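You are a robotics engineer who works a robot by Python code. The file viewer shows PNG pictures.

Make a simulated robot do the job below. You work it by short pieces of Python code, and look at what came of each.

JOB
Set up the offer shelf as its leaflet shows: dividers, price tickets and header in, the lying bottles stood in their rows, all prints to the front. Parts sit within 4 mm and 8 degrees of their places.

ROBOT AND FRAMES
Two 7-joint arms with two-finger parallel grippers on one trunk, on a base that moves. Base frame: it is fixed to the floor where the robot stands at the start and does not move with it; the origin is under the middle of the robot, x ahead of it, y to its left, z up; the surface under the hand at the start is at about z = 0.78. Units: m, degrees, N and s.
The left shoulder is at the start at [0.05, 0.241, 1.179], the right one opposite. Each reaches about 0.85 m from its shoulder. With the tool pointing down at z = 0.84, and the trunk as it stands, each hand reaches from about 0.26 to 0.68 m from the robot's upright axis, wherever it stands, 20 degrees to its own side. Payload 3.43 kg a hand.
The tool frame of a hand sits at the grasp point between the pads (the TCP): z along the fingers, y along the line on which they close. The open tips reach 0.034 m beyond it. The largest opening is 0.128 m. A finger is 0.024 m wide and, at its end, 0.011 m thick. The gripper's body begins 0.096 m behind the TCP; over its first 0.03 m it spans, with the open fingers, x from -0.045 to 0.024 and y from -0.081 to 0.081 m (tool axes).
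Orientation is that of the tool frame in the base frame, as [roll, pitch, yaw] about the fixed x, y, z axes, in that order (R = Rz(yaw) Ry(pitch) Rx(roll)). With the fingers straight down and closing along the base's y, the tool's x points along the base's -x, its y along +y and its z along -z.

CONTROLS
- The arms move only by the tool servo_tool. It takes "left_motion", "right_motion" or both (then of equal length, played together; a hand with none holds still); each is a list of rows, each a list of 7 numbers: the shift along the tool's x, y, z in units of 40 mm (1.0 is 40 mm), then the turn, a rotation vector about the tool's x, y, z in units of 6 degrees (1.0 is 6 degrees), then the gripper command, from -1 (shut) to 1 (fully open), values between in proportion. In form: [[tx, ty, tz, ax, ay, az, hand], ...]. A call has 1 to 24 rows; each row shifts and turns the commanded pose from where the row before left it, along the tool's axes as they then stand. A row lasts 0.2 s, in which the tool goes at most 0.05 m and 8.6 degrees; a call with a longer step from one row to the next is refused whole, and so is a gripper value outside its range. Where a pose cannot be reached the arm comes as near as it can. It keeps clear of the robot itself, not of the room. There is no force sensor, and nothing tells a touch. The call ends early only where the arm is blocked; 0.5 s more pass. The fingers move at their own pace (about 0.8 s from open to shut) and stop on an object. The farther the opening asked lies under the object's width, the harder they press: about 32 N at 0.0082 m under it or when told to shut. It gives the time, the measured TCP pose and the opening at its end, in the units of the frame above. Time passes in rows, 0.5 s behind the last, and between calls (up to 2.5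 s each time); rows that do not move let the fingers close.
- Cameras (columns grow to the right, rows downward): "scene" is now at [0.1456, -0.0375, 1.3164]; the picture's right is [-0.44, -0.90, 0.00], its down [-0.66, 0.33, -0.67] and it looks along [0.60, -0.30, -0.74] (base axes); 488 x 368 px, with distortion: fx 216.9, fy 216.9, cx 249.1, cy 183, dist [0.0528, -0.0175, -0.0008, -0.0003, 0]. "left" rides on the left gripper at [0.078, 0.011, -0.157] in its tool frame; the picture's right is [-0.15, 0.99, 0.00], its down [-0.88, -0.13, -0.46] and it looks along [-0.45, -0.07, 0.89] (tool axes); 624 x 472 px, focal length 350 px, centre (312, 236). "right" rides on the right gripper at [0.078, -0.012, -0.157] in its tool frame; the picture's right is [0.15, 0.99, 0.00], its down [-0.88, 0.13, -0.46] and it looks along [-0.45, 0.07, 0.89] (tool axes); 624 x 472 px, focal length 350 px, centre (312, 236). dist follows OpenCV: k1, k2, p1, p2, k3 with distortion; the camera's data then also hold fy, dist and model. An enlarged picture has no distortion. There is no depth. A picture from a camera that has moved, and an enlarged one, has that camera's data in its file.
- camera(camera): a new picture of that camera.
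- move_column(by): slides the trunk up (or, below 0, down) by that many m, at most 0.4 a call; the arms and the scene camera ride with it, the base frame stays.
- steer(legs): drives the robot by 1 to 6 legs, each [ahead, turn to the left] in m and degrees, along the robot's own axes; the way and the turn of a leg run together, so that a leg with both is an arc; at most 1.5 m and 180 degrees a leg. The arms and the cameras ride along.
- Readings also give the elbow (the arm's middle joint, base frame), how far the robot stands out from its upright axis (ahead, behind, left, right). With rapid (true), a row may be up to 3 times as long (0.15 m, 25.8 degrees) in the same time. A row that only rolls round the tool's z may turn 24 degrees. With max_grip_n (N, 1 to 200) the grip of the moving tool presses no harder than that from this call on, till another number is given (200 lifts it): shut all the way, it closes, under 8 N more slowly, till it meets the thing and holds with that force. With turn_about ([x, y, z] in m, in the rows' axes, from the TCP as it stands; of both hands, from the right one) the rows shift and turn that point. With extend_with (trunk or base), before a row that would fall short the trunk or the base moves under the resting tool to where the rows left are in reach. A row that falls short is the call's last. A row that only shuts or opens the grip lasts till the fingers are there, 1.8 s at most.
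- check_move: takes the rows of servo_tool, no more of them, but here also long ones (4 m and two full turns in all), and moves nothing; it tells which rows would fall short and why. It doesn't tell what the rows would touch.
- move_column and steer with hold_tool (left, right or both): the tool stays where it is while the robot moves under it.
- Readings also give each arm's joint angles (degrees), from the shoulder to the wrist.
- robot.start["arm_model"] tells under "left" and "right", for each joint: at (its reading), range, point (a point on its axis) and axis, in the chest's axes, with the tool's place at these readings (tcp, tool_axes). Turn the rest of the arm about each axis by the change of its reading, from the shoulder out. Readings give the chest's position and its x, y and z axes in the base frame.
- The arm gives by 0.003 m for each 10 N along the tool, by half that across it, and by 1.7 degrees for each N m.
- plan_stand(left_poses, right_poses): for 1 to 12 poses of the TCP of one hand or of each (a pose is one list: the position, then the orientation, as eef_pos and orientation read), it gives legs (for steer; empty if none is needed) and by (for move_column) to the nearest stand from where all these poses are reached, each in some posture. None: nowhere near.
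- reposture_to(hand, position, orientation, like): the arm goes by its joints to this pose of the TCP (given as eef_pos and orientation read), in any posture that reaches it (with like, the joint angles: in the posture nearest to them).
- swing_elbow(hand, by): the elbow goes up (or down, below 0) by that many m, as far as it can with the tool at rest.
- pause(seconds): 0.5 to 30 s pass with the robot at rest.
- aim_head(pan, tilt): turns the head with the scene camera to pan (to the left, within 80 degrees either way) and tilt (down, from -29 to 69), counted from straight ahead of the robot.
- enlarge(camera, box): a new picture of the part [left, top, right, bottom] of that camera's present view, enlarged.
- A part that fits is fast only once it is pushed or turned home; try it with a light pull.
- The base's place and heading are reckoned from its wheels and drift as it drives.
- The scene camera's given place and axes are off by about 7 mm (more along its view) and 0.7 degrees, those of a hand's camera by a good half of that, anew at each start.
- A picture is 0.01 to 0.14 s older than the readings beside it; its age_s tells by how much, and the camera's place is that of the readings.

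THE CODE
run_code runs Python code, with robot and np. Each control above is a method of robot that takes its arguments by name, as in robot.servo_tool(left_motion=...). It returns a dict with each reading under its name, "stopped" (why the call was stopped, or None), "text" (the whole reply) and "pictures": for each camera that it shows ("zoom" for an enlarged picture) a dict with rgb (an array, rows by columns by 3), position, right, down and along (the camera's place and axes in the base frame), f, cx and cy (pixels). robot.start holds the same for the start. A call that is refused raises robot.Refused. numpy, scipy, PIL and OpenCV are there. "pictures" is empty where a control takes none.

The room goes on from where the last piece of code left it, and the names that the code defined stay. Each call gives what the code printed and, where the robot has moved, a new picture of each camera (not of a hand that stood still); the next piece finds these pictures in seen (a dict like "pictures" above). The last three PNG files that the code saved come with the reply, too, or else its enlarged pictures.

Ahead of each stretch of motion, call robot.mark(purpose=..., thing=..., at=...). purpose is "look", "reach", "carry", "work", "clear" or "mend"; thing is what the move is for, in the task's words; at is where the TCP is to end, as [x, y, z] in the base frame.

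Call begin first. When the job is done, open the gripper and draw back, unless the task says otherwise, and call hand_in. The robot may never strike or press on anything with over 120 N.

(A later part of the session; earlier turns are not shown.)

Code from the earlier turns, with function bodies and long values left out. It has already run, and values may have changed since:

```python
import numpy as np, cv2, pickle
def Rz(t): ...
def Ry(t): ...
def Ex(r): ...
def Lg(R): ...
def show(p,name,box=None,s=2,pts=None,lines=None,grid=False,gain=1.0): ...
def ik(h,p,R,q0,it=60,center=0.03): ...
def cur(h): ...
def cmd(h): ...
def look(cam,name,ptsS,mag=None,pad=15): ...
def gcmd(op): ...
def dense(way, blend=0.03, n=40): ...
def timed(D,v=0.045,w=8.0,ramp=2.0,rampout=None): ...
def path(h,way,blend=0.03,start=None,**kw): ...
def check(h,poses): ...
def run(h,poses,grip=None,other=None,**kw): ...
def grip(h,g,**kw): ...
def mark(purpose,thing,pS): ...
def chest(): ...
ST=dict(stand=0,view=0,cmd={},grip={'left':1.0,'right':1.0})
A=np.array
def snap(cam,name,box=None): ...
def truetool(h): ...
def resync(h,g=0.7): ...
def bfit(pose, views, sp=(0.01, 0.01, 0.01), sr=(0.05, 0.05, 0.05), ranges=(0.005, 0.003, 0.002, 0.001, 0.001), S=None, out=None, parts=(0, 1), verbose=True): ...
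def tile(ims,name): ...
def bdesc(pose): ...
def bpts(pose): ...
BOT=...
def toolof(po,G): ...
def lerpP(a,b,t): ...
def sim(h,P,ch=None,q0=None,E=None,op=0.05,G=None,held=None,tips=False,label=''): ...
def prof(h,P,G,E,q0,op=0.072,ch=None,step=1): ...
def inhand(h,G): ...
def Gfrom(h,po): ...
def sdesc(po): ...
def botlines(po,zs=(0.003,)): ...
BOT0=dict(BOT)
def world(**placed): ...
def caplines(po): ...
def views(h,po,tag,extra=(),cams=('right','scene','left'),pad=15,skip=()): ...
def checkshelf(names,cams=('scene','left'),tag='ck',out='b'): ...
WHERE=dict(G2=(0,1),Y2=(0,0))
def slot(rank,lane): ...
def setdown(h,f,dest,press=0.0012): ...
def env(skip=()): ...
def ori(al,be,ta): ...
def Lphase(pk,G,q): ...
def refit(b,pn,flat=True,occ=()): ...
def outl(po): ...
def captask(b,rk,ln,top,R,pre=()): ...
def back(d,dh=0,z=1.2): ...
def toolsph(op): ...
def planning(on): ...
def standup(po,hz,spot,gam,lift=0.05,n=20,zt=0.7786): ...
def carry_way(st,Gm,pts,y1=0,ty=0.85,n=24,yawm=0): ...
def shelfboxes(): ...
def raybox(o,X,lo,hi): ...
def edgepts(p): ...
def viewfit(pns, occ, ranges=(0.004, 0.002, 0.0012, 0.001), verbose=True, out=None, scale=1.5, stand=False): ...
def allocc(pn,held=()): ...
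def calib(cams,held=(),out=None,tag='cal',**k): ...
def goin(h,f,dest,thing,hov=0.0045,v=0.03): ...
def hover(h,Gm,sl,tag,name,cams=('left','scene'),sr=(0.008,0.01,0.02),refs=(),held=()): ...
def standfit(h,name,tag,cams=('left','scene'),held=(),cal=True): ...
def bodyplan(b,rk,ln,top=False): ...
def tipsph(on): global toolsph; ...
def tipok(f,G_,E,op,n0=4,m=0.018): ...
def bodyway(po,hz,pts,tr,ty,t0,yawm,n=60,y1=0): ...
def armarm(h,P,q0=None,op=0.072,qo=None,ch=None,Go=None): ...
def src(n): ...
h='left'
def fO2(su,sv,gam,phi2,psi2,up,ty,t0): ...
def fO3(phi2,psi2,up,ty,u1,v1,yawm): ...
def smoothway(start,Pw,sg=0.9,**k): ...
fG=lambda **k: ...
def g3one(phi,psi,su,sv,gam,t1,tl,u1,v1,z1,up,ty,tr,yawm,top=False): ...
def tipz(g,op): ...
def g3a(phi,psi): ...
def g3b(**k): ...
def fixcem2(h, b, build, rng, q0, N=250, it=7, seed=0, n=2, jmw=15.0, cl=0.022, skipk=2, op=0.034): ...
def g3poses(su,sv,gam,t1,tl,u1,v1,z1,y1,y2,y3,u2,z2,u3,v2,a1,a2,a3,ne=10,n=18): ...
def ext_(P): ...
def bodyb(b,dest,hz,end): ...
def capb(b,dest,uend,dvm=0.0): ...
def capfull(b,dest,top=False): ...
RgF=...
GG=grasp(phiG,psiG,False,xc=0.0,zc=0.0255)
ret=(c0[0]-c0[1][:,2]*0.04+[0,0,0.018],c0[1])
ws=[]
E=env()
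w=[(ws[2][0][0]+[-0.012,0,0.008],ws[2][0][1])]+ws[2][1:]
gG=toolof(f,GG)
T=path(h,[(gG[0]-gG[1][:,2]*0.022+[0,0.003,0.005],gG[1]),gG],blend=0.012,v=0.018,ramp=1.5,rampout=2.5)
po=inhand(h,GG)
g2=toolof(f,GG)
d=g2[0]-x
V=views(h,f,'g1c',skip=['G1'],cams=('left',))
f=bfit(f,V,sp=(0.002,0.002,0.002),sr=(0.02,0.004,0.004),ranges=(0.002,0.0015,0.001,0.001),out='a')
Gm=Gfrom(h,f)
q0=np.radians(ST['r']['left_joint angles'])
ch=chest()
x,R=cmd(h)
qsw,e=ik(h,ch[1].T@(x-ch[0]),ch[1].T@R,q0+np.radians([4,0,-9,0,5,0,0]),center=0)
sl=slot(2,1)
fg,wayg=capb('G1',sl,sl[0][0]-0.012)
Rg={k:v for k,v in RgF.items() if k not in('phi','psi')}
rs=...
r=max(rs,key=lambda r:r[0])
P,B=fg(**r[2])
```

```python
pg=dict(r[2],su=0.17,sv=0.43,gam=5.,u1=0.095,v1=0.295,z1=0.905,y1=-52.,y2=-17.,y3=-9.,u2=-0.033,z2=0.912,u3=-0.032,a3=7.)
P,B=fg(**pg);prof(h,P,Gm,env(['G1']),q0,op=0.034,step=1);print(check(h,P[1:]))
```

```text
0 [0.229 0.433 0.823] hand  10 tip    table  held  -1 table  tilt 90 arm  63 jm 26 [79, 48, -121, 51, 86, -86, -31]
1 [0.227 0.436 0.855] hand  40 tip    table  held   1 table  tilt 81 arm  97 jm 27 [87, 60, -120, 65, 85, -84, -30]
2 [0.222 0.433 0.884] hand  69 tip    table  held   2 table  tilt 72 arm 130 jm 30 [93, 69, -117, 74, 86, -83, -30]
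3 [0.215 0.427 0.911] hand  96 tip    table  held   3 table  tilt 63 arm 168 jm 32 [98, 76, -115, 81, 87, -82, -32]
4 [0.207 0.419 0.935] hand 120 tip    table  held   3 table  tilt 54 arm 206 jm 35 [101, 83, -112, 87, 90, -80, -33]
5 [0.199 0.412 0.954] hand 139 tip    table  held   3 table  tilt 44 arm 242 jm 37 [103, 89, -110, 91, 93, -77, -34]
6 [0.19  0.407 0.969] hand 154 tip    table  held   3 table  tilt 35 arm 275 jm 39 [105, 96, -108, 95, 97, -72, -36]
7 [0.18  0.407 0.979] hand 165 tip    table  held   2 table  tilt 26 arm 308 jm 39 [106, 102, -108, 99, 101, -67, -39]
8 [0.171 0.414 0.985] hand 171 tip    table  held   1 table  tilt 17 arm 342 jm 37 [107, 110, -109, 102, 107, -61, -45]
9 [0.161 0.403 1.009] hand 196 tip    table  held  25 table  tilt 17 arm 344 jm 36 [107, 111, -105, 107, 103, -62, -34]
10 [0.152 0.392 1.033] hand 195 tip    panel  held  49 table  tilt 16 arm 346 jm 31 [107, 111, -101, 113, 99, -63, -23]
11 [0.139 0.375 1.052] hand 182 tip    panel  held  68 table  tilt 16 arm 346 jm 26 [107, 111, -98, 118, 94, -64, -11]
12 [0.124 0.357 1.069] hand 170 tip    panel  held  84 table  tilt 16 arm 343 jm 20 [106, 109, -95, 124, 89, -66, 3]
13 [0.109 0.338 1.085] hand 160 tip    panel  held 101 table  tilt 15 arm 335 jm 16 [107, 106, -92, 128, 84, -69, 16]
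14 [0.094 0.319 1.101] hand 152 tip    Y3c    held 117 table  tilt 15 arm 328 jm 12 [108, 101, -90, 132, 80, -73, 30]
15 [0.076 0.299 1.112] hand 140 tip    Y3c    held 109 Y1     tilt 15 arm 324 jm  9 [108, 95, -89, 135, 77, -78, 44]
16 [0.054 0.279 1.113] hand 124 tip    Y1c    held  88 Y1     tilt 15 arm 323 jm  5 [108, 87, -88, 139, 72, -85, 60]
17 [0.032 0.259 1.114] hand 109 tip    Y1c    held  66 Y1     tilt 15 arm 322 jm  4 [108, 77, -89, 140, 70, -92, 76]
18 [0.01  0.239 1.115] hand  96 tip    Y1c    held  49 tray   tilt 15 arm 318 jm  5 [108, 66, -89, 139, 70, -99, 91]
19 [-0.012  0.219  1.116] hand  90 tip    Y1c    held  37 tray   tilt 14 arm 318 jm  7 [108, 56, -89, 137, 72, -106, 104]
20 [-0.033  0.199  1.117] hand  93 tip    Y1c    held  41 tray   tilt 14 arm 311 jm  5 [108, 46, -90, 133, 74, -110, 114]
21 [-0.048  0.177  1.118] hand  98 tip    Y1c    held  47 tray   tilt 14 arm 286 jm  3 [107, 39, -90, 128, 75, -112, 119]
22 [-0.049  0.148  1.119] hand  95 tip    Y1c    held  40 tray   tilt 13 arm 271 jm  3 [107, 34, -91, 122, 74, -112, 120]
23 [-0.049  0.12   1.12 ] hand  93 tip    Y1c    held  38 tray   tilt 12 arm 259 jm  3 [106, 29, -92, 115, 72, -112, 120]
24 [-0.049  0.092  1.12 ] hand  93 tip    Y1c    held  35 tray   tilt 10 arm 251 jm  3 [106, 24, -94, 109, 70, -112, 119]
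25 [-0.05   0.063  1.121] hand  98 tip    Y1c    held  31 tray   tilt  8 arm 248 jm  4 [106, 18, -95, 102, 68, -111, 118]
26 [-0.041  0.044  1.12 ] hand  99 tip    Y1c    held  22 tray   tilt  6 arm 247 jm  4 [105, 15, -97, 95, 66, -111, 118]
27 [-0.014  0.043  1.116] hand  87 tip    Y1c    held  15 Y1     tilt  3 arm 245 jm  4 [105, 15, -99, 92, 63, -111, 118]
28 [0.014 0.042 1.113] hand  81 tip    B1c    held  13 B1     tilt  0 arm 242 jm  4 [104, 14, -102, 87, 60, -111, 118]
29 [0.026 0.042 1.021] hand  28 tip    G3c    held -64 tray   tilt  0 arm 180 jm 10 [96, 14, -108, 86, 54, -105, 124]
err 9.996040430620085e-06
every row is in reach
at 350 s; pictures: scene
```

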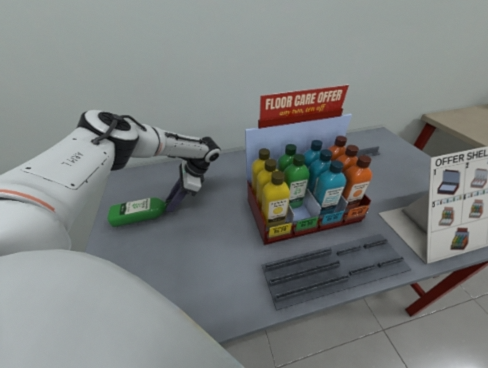

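```python
Bs=wayg(**pg,ne=32,n=60);Pa=[toolof(b,Gm) for b in Bs[:32]]
T=timed(dense([cmd(h)]+Pa,0,n=3),v=0.032,w=7,ramp=2.5,rampout=2);print(len(T),check(h,T))
ST['inhand']=['G1']
mark('carry','green bottle',toolof(sl,Gm)[0])
run(h,T,-1)
po=inhand(h,Gm);BOT['G1']=po;print(sdesc(po))
calib(['scene'],held=[po])
V=views(h,po,'g1d',skip=['G1'],cams=('left','scene'))
f=bfit(po,V,sp=(0.003,0.003,0.003),sr=(0.03,0.03,0.03),out='a');print(sdesc(f))
Gm=Gfrom(h,lerpP(po,f,0.5));BOT['G1']=BOT0['G1'];q0=np.radians(ST['r']['left_joint angles'])
for y1,y2,y3 in((-52,-17,-9),(-62,-30,-10),(-70,-45,-12),(-80,-65,-12)):
    B2_=wayg(**dict(pg,y1=y1,y2=y2,y3=y3),ne=32,n=30)[32:];sim(h,[toolof(b,Gm) for b in B2_[1:-3]],E=env(['G1']),op=0.034,G=Gm,label=str((y1,y2,y3)))
```

```text
13 every row is in reach
left t=352.6 S [0.17   0.414  0.9864] err mm [-0.5 -0.3  1.9] deg [ 0.23 -0.04 -0.04] open 0.0327 q [103.9, 109.4, -106.3, 102.1, 107.7, -60.5, -44.5] elbow [-0.08  0.74  1.19] chest [0.1241, 0.1256, 1.2182]
bottom [0.1672 0.4543 0.7878] rot(u,v,z) deg [ 12.73  13.92 -83.46]
viewfit ['cals'] n [224] med 0.14 [-0.6 -0.5  0.9  0.2  0.2  0. ]
fit n 137 med mm 0.28 d mm [0.7 0.  0.1] deg [ 0.04 -0.76  0.16]
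bottom [0.1675 0.4523 0.7872] rot(u,v,z) deg [ 12.21  13.25 -83.37]
(-52, -17, -9) n 26 err 0.0000 q [104, 15, -95, 95, 65, -112, 117] {'arm': (0.2418, ('upper', 'hdr', 25)), 'hand': (0.1208, ('finger', 'Y1c', 14)), 'self': (0.0591, 17), 'held': (0.0222, ('tray', 25)), 'jm': (1.1459, (6, 18)), 'ext': (0.1701, 25)}
(-62, -30, -10) n 26 err 0.0000 q [105, 15, -95, 96, 65, -112, 117] {'arm': (0.2431, ('upper', 'hdr', 25)), 'hand': (0.1231, ('finger', 'Y1c', 20)), 'self': (0.0634, 18), 'held': (0.0221, ('tray', 25)), 'jm': (3.3076, (6, 25)), 'ext': (0.1716, 25)}
(-70, -45, -12) n 26 err 0.0000 q [106, 16, -96, 97, 65, -111, 116] {'arm': (0.2447, ('upper', 'hdr', 25)), 'hand': (0.1199, ('finger', 'Y1c', 20)), 'self': (0.0735, 19), 'held': (0.0218, ('tray', 25)), 'jm': (3.0049, (4, 15)), 'ext': (0.1763, 25)}
(-80, -65, -12) n 26 err 0.0000 q [107, 16, -97, 97, 66, -110, 117] {'arm': (0.2478, ('upper', 'hdr', 25)), 'hand': (0.1156, ('finger', 'Y1c', 20)), 'self': (0.0818, 21), 'held': (0.0219, ('tray', 25)), 'jm': (3.7259, (4, 17)), 'ext': (0.1754, 25)}
at 353 s; pictures: scene, left, a.png
```

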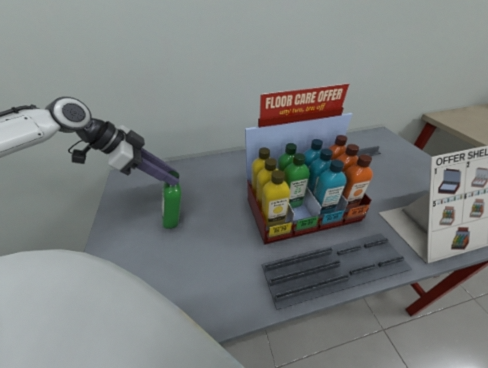

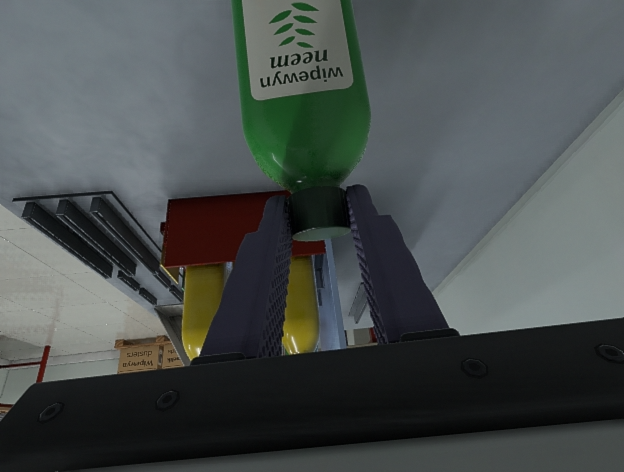

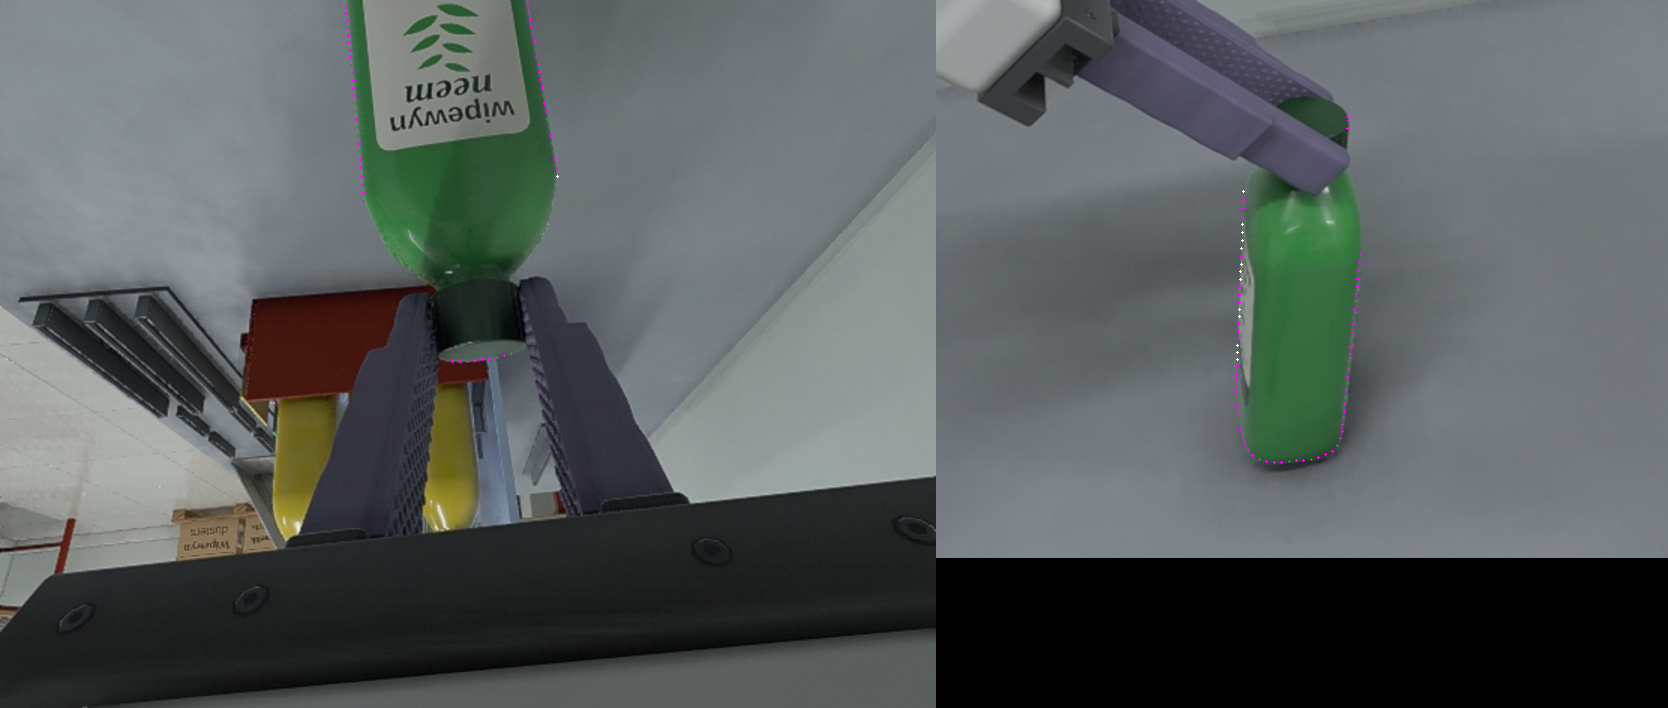

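```python
def fg2(**k):
    Bs=wayg(**dict(pg,**k),ne=2,n=22)[2:];return [cmd(h)]+[toolof(x,Gm) for x in Bs]+[toolof(sl,Gm)],[None]+Bs+[None]
R2=dict(u1=(0.05,0.16),v1=(0.26,0.34),z1=(0.86,0.94),y1=(-90,-30),y2=(-85,0),y3=(-20,5),u2=(-0.05,-0.025),z2=(0.895,0.935),u3=(-0.05,-0.028),v2=(0.165,0.23),a1=(3,15),a2=(6,15),a3=(3,12))
rs=[]
for sd in range(3): rs+=fixcem2(h,'G1',fg2,R2,q0,seed=sd,n=1,it=8,jmw=7,skipk=2)[:1]
r=max(rs,key=lambda r:r[0]);P,B=fg2(**r[2]);prof(h,P,Gm,env(['G1']),q0,op=0.034);print(check(h,P[1:]))
```

```text
G1 1.1 [ 1.02  7.65  1.67 11.09  3.66  1.69] rows 18 {'u1': 0.154, 'v1': 0.26, 'z1': 0.889, 'y1': -81.251, 'y2': -42.596, 'y3': -10.13, 'u2': -0.027, 'z2': 0.935, 'u3': -0.028, 'v2': 0.17, 'a1': 9.777, 'a2': 15.0, 'a3': 10.869} [99, 13, -112, 86, 59, -102, 125]
G1 1.1 [ 1.01  7.65  1.52 11.09  3.66  1.72] rows 18 {'u1': 0.151, 'v1': 0.271, 'z1': 0.881, 'y1': -82.025, 'y2': -46.106, 'y3': -12.42, 'u2': -0.038, 'z2': 0.933, 'u3': -0.042, 'v2': 0.165, 'a1': 5.248, 'a2': 15.0, 'a3': 9.47} [99, 13, -112, 86, 59, -102, 125]
G1 1.1 [ 1.03  7.66  1.61 11.09  3.66  1.86] rows 18 {'u1': 0.15, 'v1': 0.265, 'z1': 0.883, 'y1': -84.538, 'y2': -41.73, 'y3': -14.386, 'u2': -0.025, 'z2': 0.935, 'u3': -0.046, 'v2': 0.174, 'a1': 11.685, 'a2': 15.0, 'a3': 11.211} [99, 13, -112, 86, 59, -102, 125]
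0 [0.171 0.414 0.985] hand 171 tip    table  held   1 table  tilt 17 arm 342 jm 37 [104, 110, -107, 102, 108, -60, -45]
1 [0.168 0.401 1.008] hand 195 tip    table  held  23 table  tilt 16 arm 341 jm 38 [105, 109, -104, 103, 108, -62, -42]
2 [0.166 0.387 1.031] hand 189 tip    panel  held  46 table  tilt 14 arm 341 jm 39 [106, 108, -101, 104, 108, -64, -39]
3 [0.163 0.368 1.047] hand 169 tip    panel  held  62 table  tilt 13 arm 335 jm 39 [106, 106, -100, 105, 108, -65, -36]
4 [0.158 0.344 1.059] hand 146 tip    panel  held  73 table  tilt 13 arm 322 jm 38 [107, 103, -99, 106, 107, -64, -32]
5 [0.154 0.32  1.07 ] hand 122 tip    panel  held  85 table  tilt 12 arm 306 jm 37 [107, 100, -98, 107, 106, -63, -27]
6 [0.15  0.296 1.082] hand  99 tip    panel  held  96 table  tilt 12 arm 290 jm 37 [107, 96, -98, 107, 105, -62, -23]
7 [0.139 0.276 1.091] hand  84 tip    panel  held  81 panel  tilt 12 arm 280 jm 35 [108, 94, -97, 109, 103, -62, -18]
8 [0.115 0.264 1.098] hand  87 tip    panel  held  77 Y3     tilt 12 arm 277 jm 29 [108, 94, -96, 115, 99, -63, -8]
9 [0.09  0.252 1.105] hand  98 tip    panel  held  66 Y1     tilt 12 arm 277 jm 23 [109, 92, -94, 121, 92, -64, 6]
10 [0.065 0.239 1.112] hand  96 tip    Y1c    held  53 Y1     tilt 13 arm 283 jm 17 [110, 89, -93, 127, 85, -67, 23]
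11 [0.04  0.226 1.12 ] hand  91 tip    Y1c    held  41 Y1     tilt 14 arm 294 jm 12 [111, 83, -92, 132, 80, -73, 41]
12 [0.015 0.212 1.127] hand  92 tip    Y1c    held  37 Y1     tilt 14 arm 311 jm  9 [113, 75, -91, 135, 77, -81, 58]
13 [-0.009  0.199  1.134] hand 100 tip    Y1c    held  43 Y1     tilt 15 arm 328 jm  8 [114, 65, -91, 136, 76, -88, 74]
14 [-0.034  0.185  1.141] hand 111 tip    Y1c    held  52 Y1     tilt 15 arm 339 jm  9 [115, 56, -91, 135, 78, -94, 87]
15 [-0.041  0.159  1.138] hand 104 tip    Y1c    held  46 Y1     tilt 15 arm 326 jm 14 [114, 47, -92, 130, 76, -97, 95]
16 [-0.046  0.131  1.134] hand 100 tip    Y1c    held  47 tray   tilt 14 arm 303 jm 15 [113, 39, -94, 124, 75, -100, 102]
17 [-0.052  0.104  1.131] hand 101 tip    Y1c    held  47 tray   tilt 14 arm 282 jm 13 [112, 32, -95, 116, 74, -102, 108]
18 [-0.057  0.076  1.127] hand 103 tip    Y1c    held  48 tray   tilt 13 arm 268 jm 12 [111, 24, -96, 108, 74, -103, 112]
19 [-0.061  0.048  1.123] hand 111 tip    Y1c    held  48 tray   tilt 11 arm 261 jm 10 [110, 17, -98, 99, 73, -105, 115]
20 [-0.038  0.045  1.12 ] hand  97 tip    Y1c    held  25 tray   tilt  9 arm 258 jm  9 [110, 16, -100, 95, 71, -106, 116]
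21 [-0.012  0.043  1.116] hand  86 tip    Y1c    held  16 tray   tilt  5 arm 256 jm  8 [109, 15, -103, 92, 68, -107, 118]
22 [0.014 0.042 1.113] hand  81 tip    B1c    held  13 B1     tilt  0 arm 253 jm  7 [108, 13, -106, 87, 65, -108, 120]
23 [0.026 0.042 1.021] hand  28 tip    G3c    held -64 tray   tilt  0 arm 188 jm 13 [99, 13, -112, 86, 59, -102, 125]
err 3.15324657764938e-06
every row is in reach
at 353 s; pictures: scene
```

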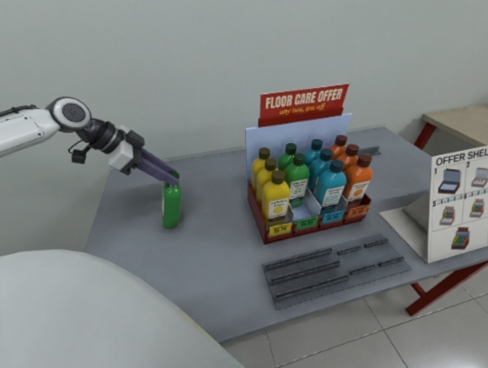

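```python
Bs=wayg(**dict(pg,**r[2]),ne=2,n=66)[2:]
cap=lambda b:b[0]+b[1][:,2]*0.186
k=[i for i,b in enumerate(Bs) if abs(cap(b)[1]-sl[0][1])<0.003 and cap(b)[0]>-0.012][0];Bc=Bs[1:k+1];print(sdesc(Bc[-1]),cap(Bc[-1]))
T=smoothway(cmd(h),[toolof(b,Gm) for b in Bc],sg=0.9,v=0.043,w=7.5,ramp=2.5,rampout=3.5);print(len(T),check(h,T),armarm(h,T,op=0.034))
sim(h,T[1:],E=env(['G1']),op=0.034,G=Gm,tips=True)
run(h,T,-1);BOT['G1']=inhand(h,Gm)
f=hover(h,Gm,sl,'g1e','G1',cams=('left','scene','right'),sr=(0.015,0.02,0.025))
```

```text
bottom [-0.0362  0.046   0.9161] rot(u,v,z) deg [ 0.54  7.73 -7.99] [-0.0114  0.0425  1.1004]
18 every row is in reach (0.159, 'body', 'tip', 15)
 n 17 err 0.0000 q [109, 16, -101, 94, 70, -106, 117] {'arm': (0.2571, ('upper', 'hdr', 16)), 'hand': (0.0855, ('tip', 'panel', 4)), 'self': (0.0821, 11), 'held': (0.0186, ('tray', 16)), 'jm': (8.4819, (4, 9)), 'ext': (0.1666, 16)}
left t=356.9 S [-0.0304  0.0443  1.1194] err mm [-1.5  0.2  0.7] deg [-0.13  0.   -0.36] open 0.0327 q [113.1, 15.3, -105.6, 95.0, 73.6, -102.2, 118.5] elbow [-0.04  0.31  1.34] chest [0.1237, 0.1254, 1.2214]
viewfit ['call'] n [57] med 0.16 [-0.1  0.7  0.6 -1.3  0.1 -0.1]
viewfit ['cals'] n [201] med 0.12 [-0.5 -0.5  0.6  0.8 -0.1  0.6]
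viewfit ['calr'] n [198] med 0.08 [ 0.2 -0.4  0.1  1.1  1.1 -0.2]
  g1el off [-84.1   4.2  96.7] cap [-58.    2.1  95. ] n 39
  g1es off [-83.1   4.2  96.8] cap [-55.9   1.6  94.9] n 10
  g1er off [-82.7   2.7  96.7] cap [-56.   -1.3  94.8] n 43
fit n 84 med mm 0.33 d mm [ 1.8 -0.2 -0.7] deg [-0.04  0.25  0.67]
kin off [-83.    4.1  96.8] [ 0.48  7.73 -8.3 ] 
 bottom [-0.0359  0.0461  0.9155] rot(u,v,z) deg [ 0.51  7.97 -7.63] off mm [-81.7   3.6  95.9] cap [-54.7   0.1  94. ] sd [0.4 0.3 0.5]
at 357 s; pictures: scene, left, a.png
```

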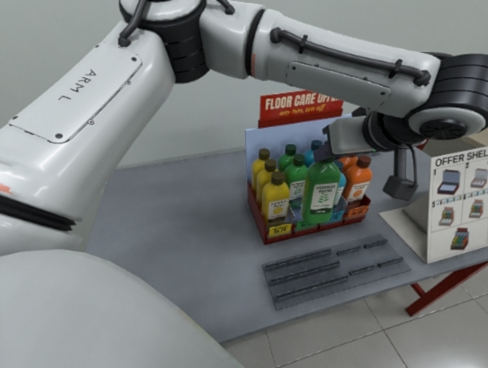

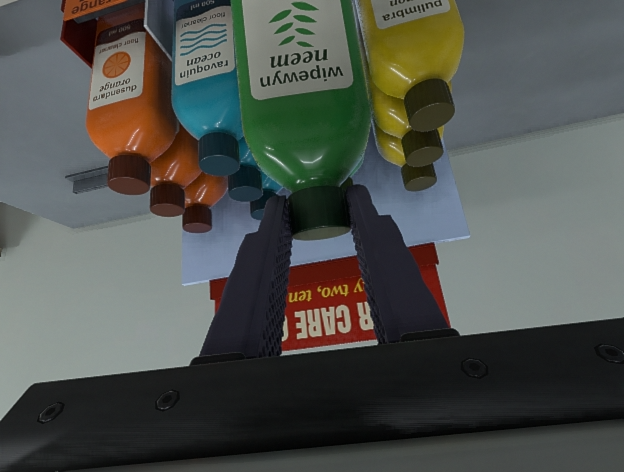

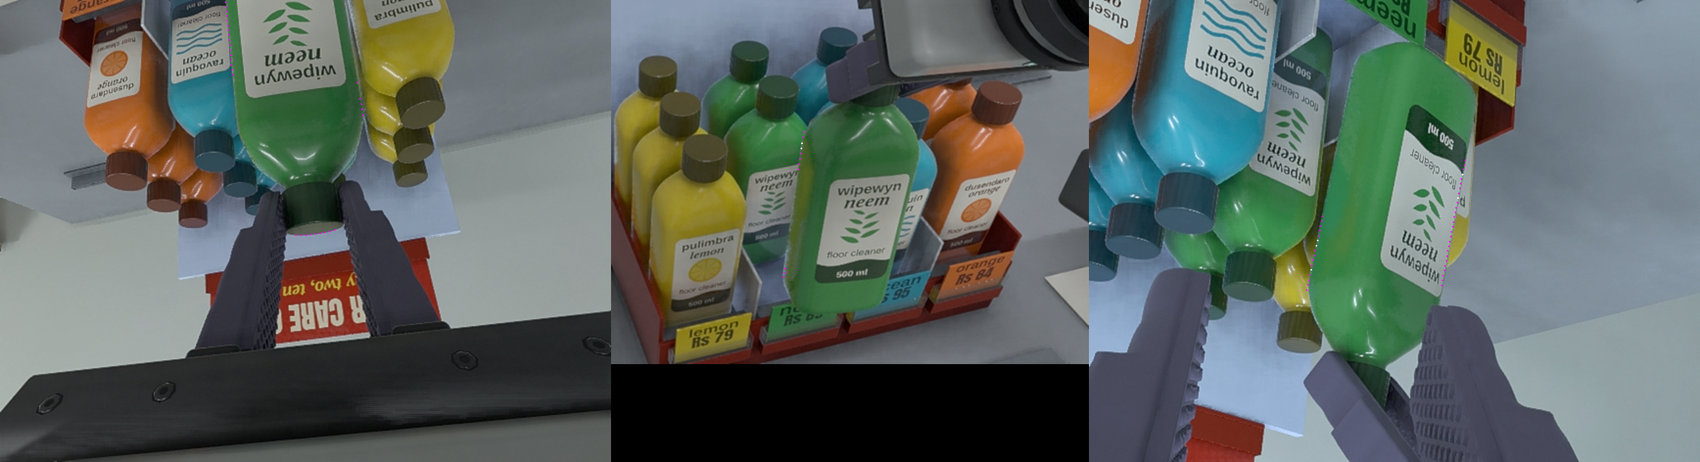

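```python
po=inhand(h,Gm);fm=lerpP(po,f,0.6);Gm=Gfrom(h,fm);resync(h,1.0);s0=sl[0]
W=[(A([0.012,s0[1],0.912]),Rz(np.radians(-1.5))@Ry(np.radians(2))),(A([s0[0]-0.0005,s0[1],0.902]),np.eye(3)),(s0+[0,0,0.0035],np.eye(3))]
T=path(h,[toolof(b,Gm) for b in W],blend=[0.012,0.012],v=0.026,w=4,ramp=2,rampout=2.5);print(len(T),check(h,T))
for x,R in T: Rb=R@Gm[1].T;print(((x-Rb@Gm[0]-s0)*1000).round(1),np.degrees(Lg(Rb)).round(1))
sim(h,T,E=env(['G1']),op=0.034,tips=True)
run(h,T,-1)
f=hover(h,Gm,sl,'g1f','G1',cams=('left','scene','right'))
```

```text
9 every row is in reach
[-77.8   2.6  96.1] [ 0.4  7.3 -7.3]
[-62.7   1.5  94.7] [ 0.3  5.5 -5.3]
[-42.5   0.4  92.9] [ 0.1  3.1 -2.7]
[-14.9  -0.   86.7] [ 0.   0.9 -0.7]
[-0.4 -0.  68.7] [-0.  0.  0.]
[-0.3 -0.  45.4] [0. 0. 0.]
[-0.1 -0.  22.1] [0. 0. 0.]
[-0.  -0.   8.2] [0. 0. 0.]
[-0.  -0.   3.5] [0. 0. 0.]
 n 9 err 0.0000 q [103, 12, -116, 87, 63, -99, 127] {'arm': (0.1986, ('fore', 'Y1c', 8)), 'hand': (0.0292, ('tip', 'G3c', 8)), 'self': (0.1526, 0), 'jm': (11.0329, (6, 2)), 'ext': (0.1407, 8)}
left t=359.1 S [0.0245 0.0424 1.0243] err mm [-0.   0.6 -0.9] deg [-0.03  0.38  0.05] open 0.0327 q [105.1, 10.9, -119.2, 87.0, 65.5, -96.6, 128.1] elbow [-0.04  0.29  1.29] chest [0.1235, 0.1252, 1.22]
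viewfit ['call'] n [34] med 0.12 [ 0.2 -0.2  0.2  0.   0.3  0.3]
viewfit ['cals'] n [159] med 0.14 [-0.6 -0.6 -0.2  0.9 -0.   0.5]
viewfit ['calr'] n [188] med 0.09 [ 0.3 -0.4 -0.   1.2  1.1 -0.4]
  g1fl off [-1.7  0.6  2.3] cap [-0.4  0.8  2.3] n 24
  g1fs off [-0.8  1.1  2.2] cap [0.5 1.2 2.2] n 3
  g1fr n/a
fit n 28 med mm 0.21 d mm [0.1 0.4 0.1] deg [ 0.01 -0.02  0.04]
kin off [-1.4  0.4  2.2] [-0.02  0.39  0.04] 
 bottom [0.0446 0.0433 0.8218] rot(u,v,z) deg [-0.01  0.37  0.08] off mm [-1.2  0.8  2.2] cap [0.1 0.8 2.2] sd [1.2 0.4 0.5]
at 359 s; pictures: scene, left, a.png
```

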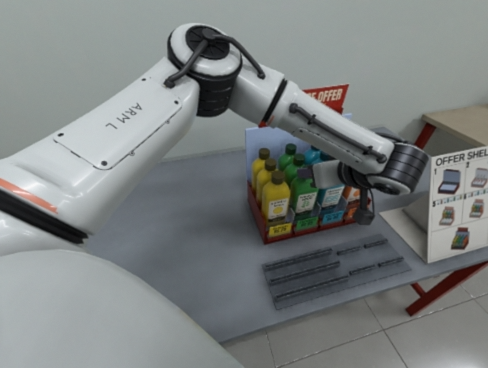

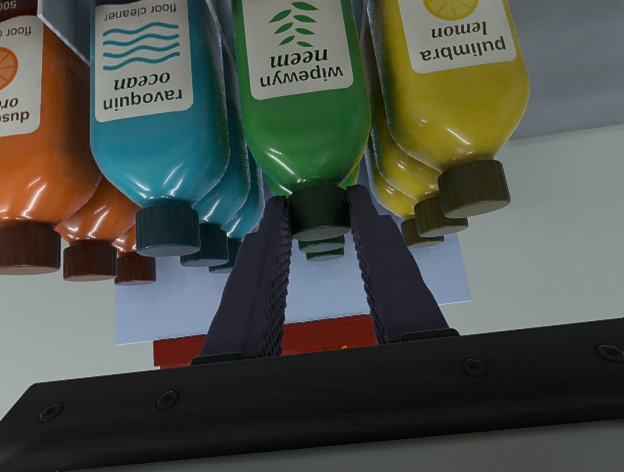

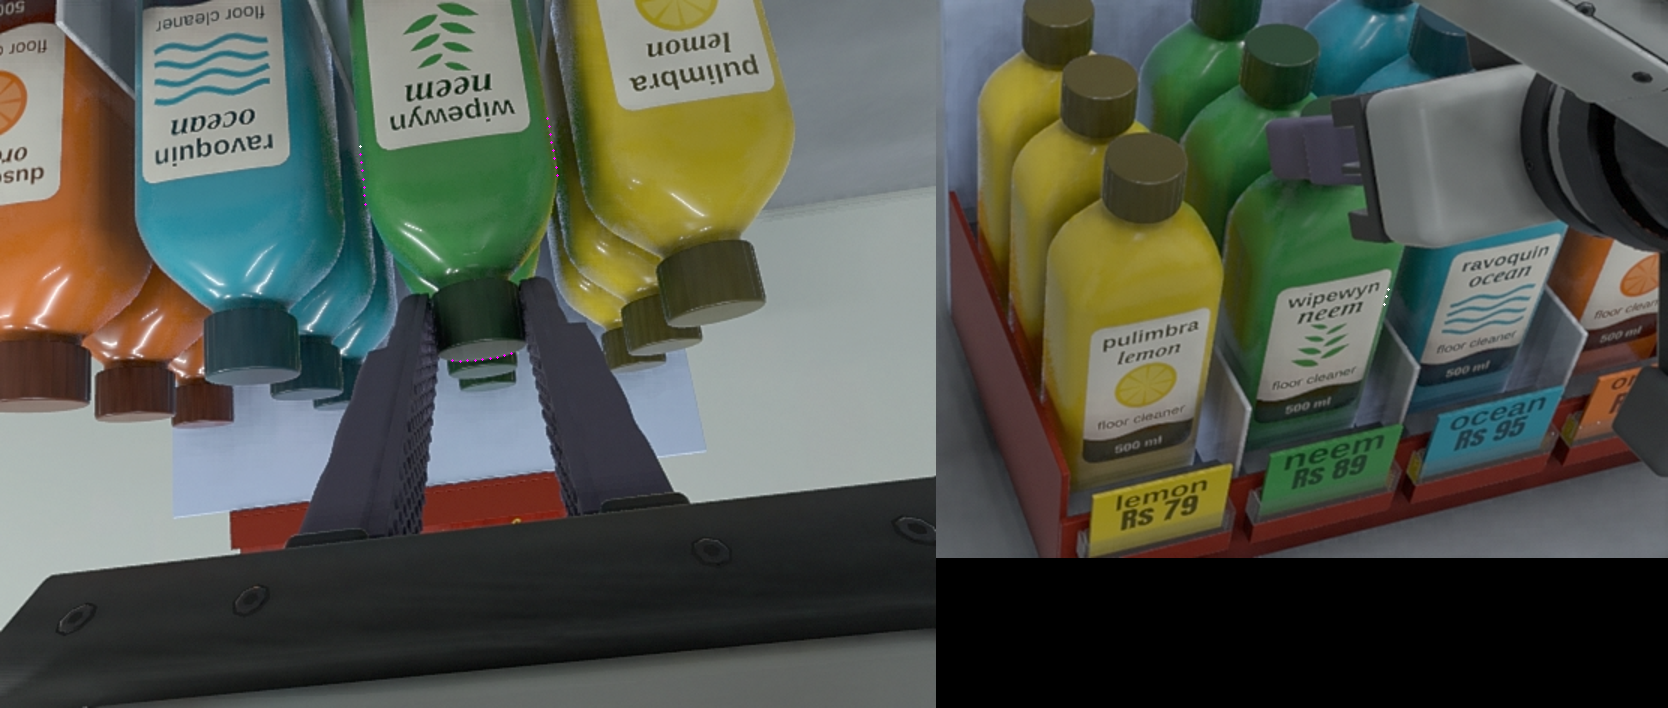

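```python
snap('left','lz',[120,80,520,380])
b1=(slot(2,2)[0]+[0.0013,-0.0004,0],np.eye(3));y1=(slot(2,0)[0]+[0.0007,0.0003,0],np.eye(3));g1=(sl[0]+[0.0,0.0006,0.0025],np.eye(3))
L=caplines(b1)+caplines(y1)+caplines(g1)
show('lz','b',s=2.4,gain=2.0,lines=L)
L2=L+botlines(g1,zs=(0.04,0.09))+botlines(y1,zs=(0.04,0.09))+botlines(b1,zs=(0.09,))
look('right','rz',bpts(sl),pad=15);look('scene','sz',bpts(sl),pad=10);tile([show('rz',None,s=1.5,gain=1.4,lines=L2),show('sz',None,s=1.8,gain=1.4,lines=L2)],'c')
```

```text
at 359 s; pictures: b.png, c.png
```

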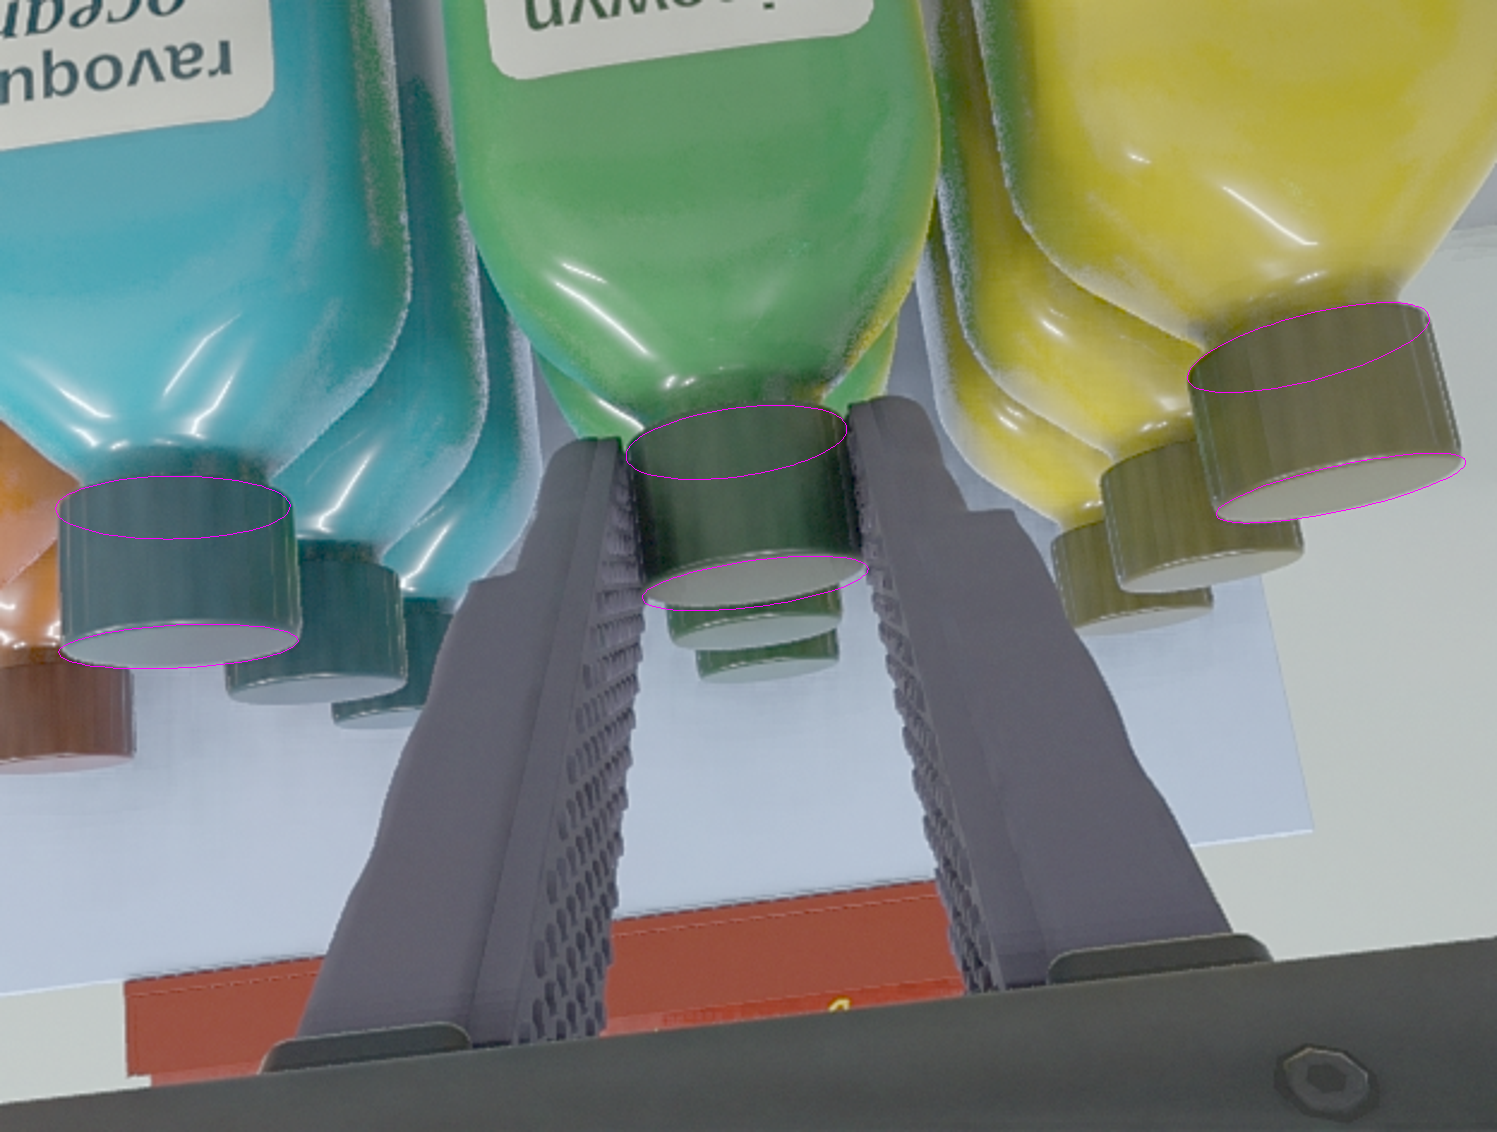

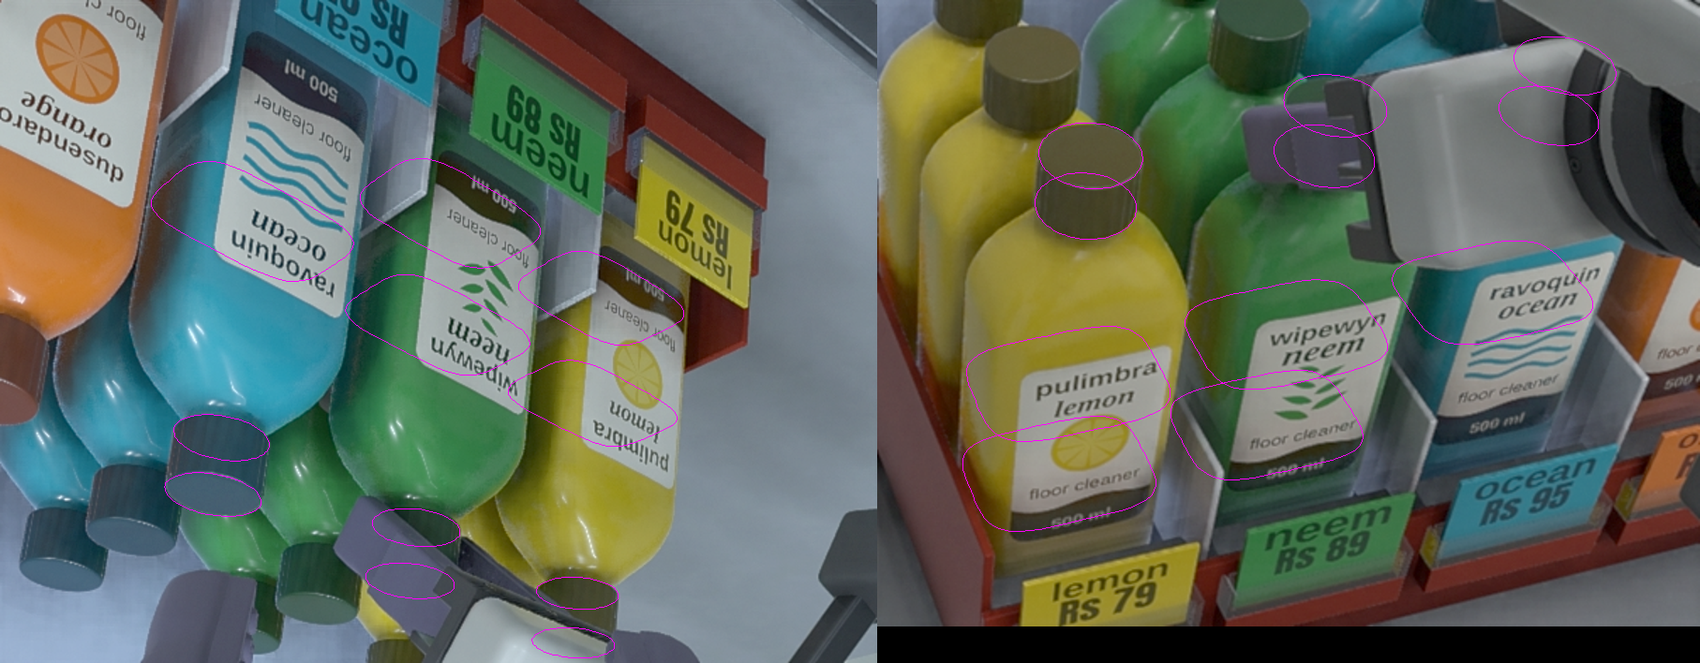

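```python
fm=(sl[0]+A([-0.0006,0.0005,0.0021]),Ex(np.radians([0,0.2,0])))
setdown(h,fm,sl,press=0.0002)
calib(['left'],held=[sl]);snap('left','lz',[120,80,520,380]);show('lz','a',s=1.6,gain=2.0,lines=caplines(b1)+caplines(y1)+caplines(sl))
mark('clear','green bottle',cur(h)[0]-cur(h)[1][:,2]*0.05)
grip(h,gcmd(0.052))
WHERE['G1']=(2,1);BOT0['G1']=slot(2,1);ST['inhand']=[];world()
calib(['left','scene']);snap('left','lz',[120,80,520,380]);show('lz','b',s=2.0,gain=2.0,lines=caplines(b1)+caplines(y1)+caplines(sl))
```

```text
left t=359.8 S [0.0249 0.0411 1.0232] err mm [ 0.5 -0.8  1.3] deg [ 0.08 -0.5   0.08] open 0.0327 q [105.0, 10.2, -120.1, 86.6, 65.5, -96.2, 128.7] elbow [-0.04  0.28  1.29] chest [0.1219, 0.1248, 1.2212]
viewfit ['call'] n [33] med 0.26 [ 0.5  0.   0.  -0.2  0.4  0.4]
left t=360.5 S [0.0243 0.0426 1.0227] err mm [-0.1  0.6  0.8] deg [ 0.01 -0.5   0.  ] open 0.0524 q [104.9, 10.2, -120.1, 86.5, 65.4, -96.2, 128.6] elbow [-0.04  0.28  1.29] chest [0.1215, 0.1252, 1.2213]
viewfit ['call'] n [18] med 0.23 [ 0.5 -0.5 -0.   0.4  0.3  0.9]
viewfit ['cals'] n [158] med 0.1 [-0.5 -0.6  0.   0.9 -0.1  0.9]
at 361 s; pictures: scene, left, a.png, b.png
```

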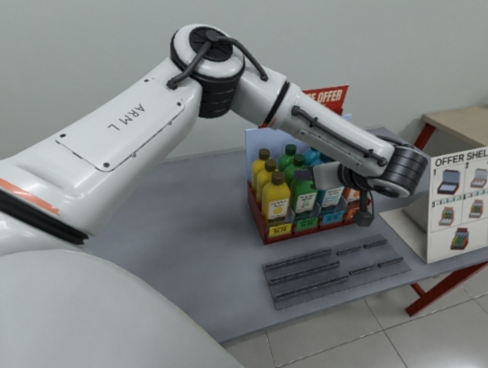

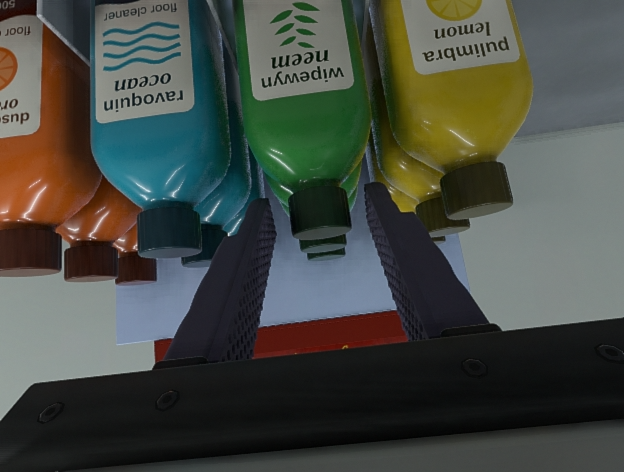

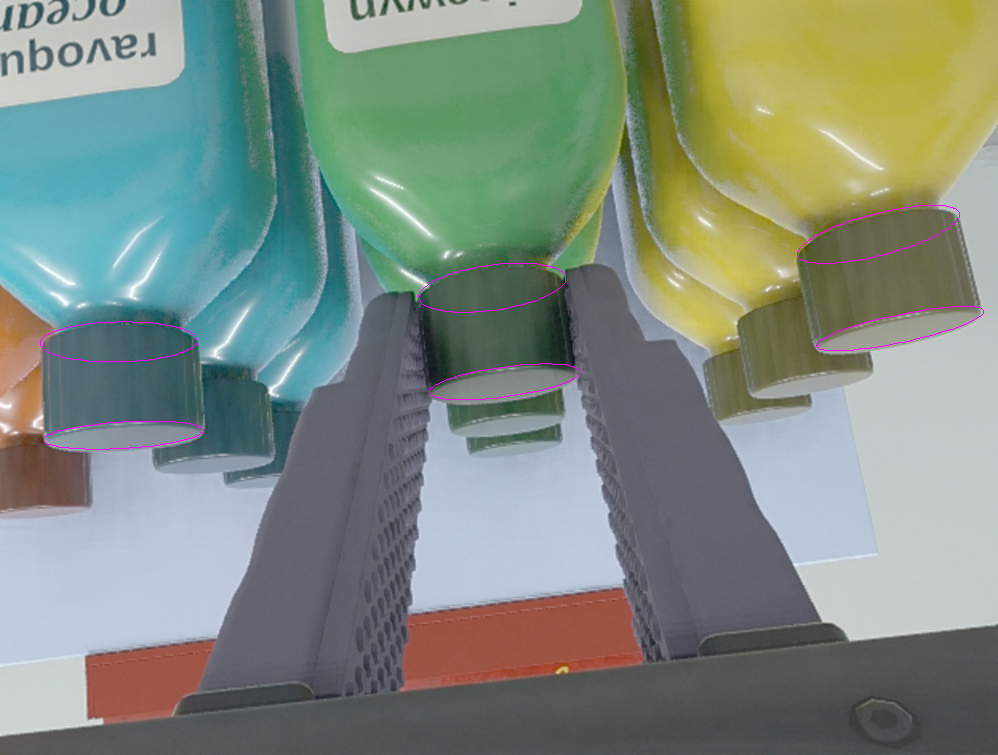

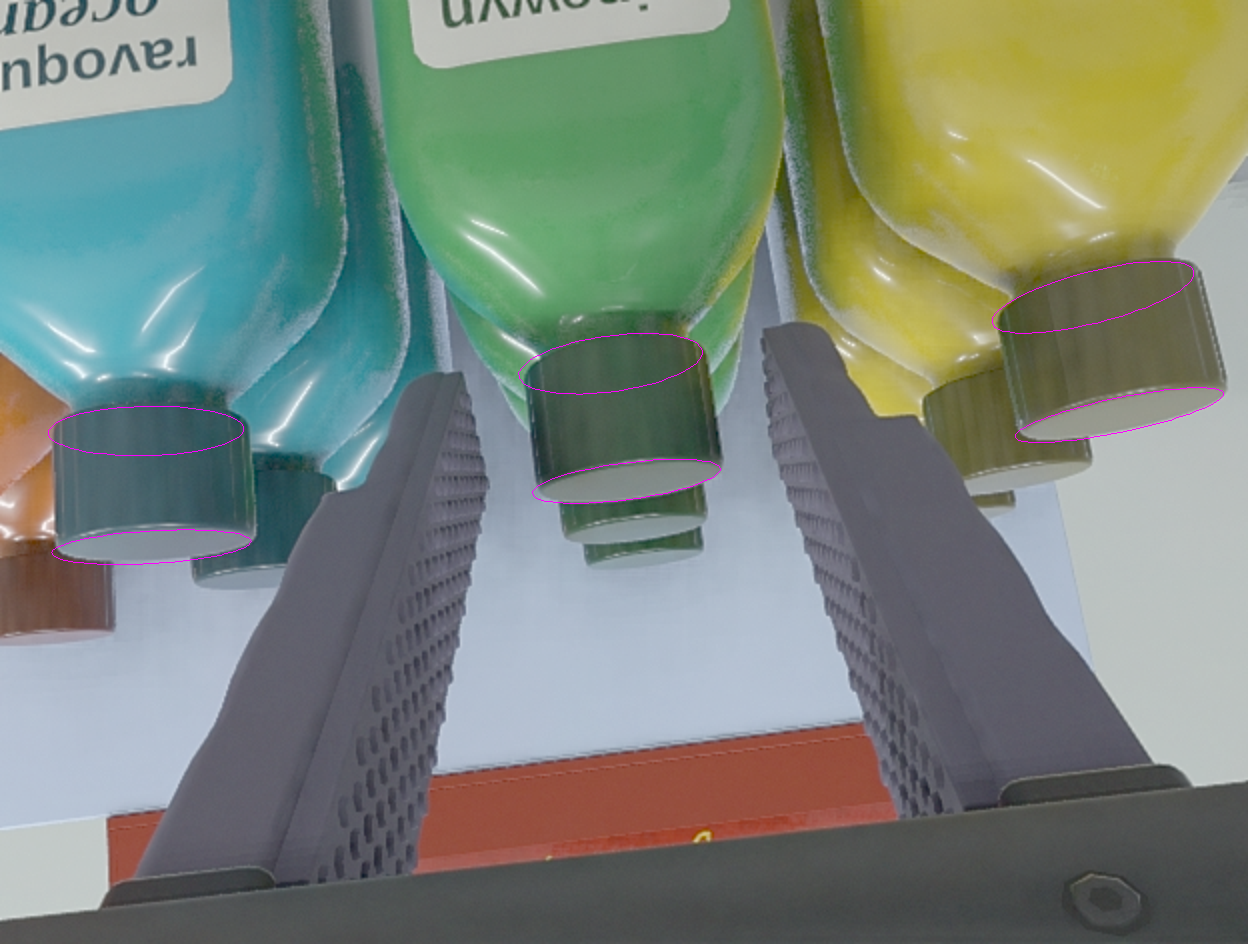

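```python
c0=cmd(h);ret=(c0[0]-c0[1][:,2]*0.04+[0,0,0.018],Ry(np.radians(5))@c0[1]);q0=np.radians(ST['r']['left_joint angles']);E=env()
for pe,yw,pt in(([0.08,0.38,1.13],-85,10),([0.05,0.36,1.12],-75,14),([0.1,0.4,1.12],-90,8)):
    Re=Rz(np.radians(yw))@Ry(np.radians(pt))@c0[1]
    via=(A([0.0,0.17,1.095]),Rz(np.radians(yw*0.4))@Ry(np.radians(16))@c0[1])
    T=path(h,[ret,via,(A(pe),Re)],blend=[0.016,0.07],v=0.045,ramp=2,rampout=2.5)
    sim(h,T[2:],E=E,op=0.06,tips=True,q0=q0,label=str(pe))
pe,yw,pt=[0.08,0.38,1.13],-85,10;Re=Rz(np.radians(yw))@Ry(np.radians(pt))@c0[1];via=(A([0.0,0.17,1.095]),Rz(np.radians(yw*0.4))@Ry(np.radians(16))@c0[1])
T=path(h,[ret,via,(A(pe),Re)],blend=[0.016,0.07],v=0.045,ramp=2,rampout=2.5);prof(h,T,None,E,q0,op=0.052);print(check(h,T))
```

```text
[0.08, 0.38, 1.13] n 13 err 0.0000 q [139, 116, -104, 121, 104, -88, -21] {'arm': (0.2511, ('fore', 'Y1c', 0)), 'hand': (0.0302, ('tip', 'Y1c', 0)), 'self': (0.117, 3), 'jm': (5.1722, (4, 7)), 'ext': (0.184, 0)}
[0.05, 0.36, 1.12] n 11 err 0.0000 q [138, 115, -105, 132, 96, -87, 0] {'arm': (0.2529, ('fore', 'Y1c', 0)), 'hand': (0.0295, ('tip', 'Y1c', 0)), 'self': (0.1175, 3), 'jm': (3.2041, (4, 6)), 'ext': (0.1913, 0)}
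[0.1, 0.4, 1.12] n 13 err 0.0000 q [138, 117, -105, 113, 108, -88, -34] {'arm': (0.2517, ('fore', 'Y1c', 0)), 'hand': (0.0298, ('tip', 'Y1c', 0)), 'self': (0.1176, 3), 'jm': (5.5381, (4, 6)), 'ext': (0.1875, 0)}
0 [0.018 0.042 1.03 ] hand   9 tip    G1c    arm 210 jm 18 [106, 11, -119, 87, 67, -97, 128]
1 [-0.     0.041  1.056] hand  19 tip    G1c    arm 237 jm 17 [109, 11, -115, 89, 71, -98, 126]
2 [-0.006  0.065  1.07 ] hand  30 tip    G1c    arm 251 jm 18 [112, 18, -114, 99, 72, -97, 123]
3 [-0.004  0.091  1.077] hand  32 tip    Y1c    arm 257 jm 21 [115, 26, -113, 109, 71, -94, 119]
4 [-0.003  0.118  1.083] hand  36 tip    Y1c    arm 261 jm 25 [118, 34, -113, 117, 71, -90, 113]
5 [-0.001  0.145  1.089] hand  47 tip    Y1c    arm 269 jm 19 [121, 44, -113, 125, 71, -87, 105]
6 [0.005 0.174 1.095] hand  54 tip    Y1c    arm 280 jm 13 [124, 54, -113, 131, 70, -83, 94]
7 [0.013 0.204 1.101] hand  64 tip    Y1c    arm 294 jm  8 [127, 66, -114, 136, 71, -80, 81]
8 [0.024 0.234 1.106] hand  83 tip    Y1c    arm 311 jm  6 [130, 78, -114, 138, 73, -77, 65]
9 [0.036 0.265 1.111] hand 108 tip    Y1c    arm 323 jm  5 [132, 91, -113, 139, 77, -76, 46]
10 [0.048 0.295 1.116] hand 136 tip    Y1c    arm 338 jm  7 [134, 102, -111, 137, 84, -76, 26]
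11 [0.059 0.325 1.121] hand 166 tip    Y1c    arm 310 jm 12 [136, 109, -108, 132, 92, -79, 7]
12 [0.071 0.356 1.126] hand 188 tip    panel  arm 292 jm 18 [137, 114, -105, 126, 99, -83, -9]
13 [0.078 0.374 1.129] hand 200 tip    panel  arm 286 jm 22 [138, 116, -104, 122, 103, -86, -18]
14 [0.08 0.38 1.13] hand 204 tip    panel  arm 285 jm 23 [138, 116, -104, 121, 104, -87, -21]
err 1.5564156175165101e-06
every row is in reach
at 361 s; pictures: scene
```

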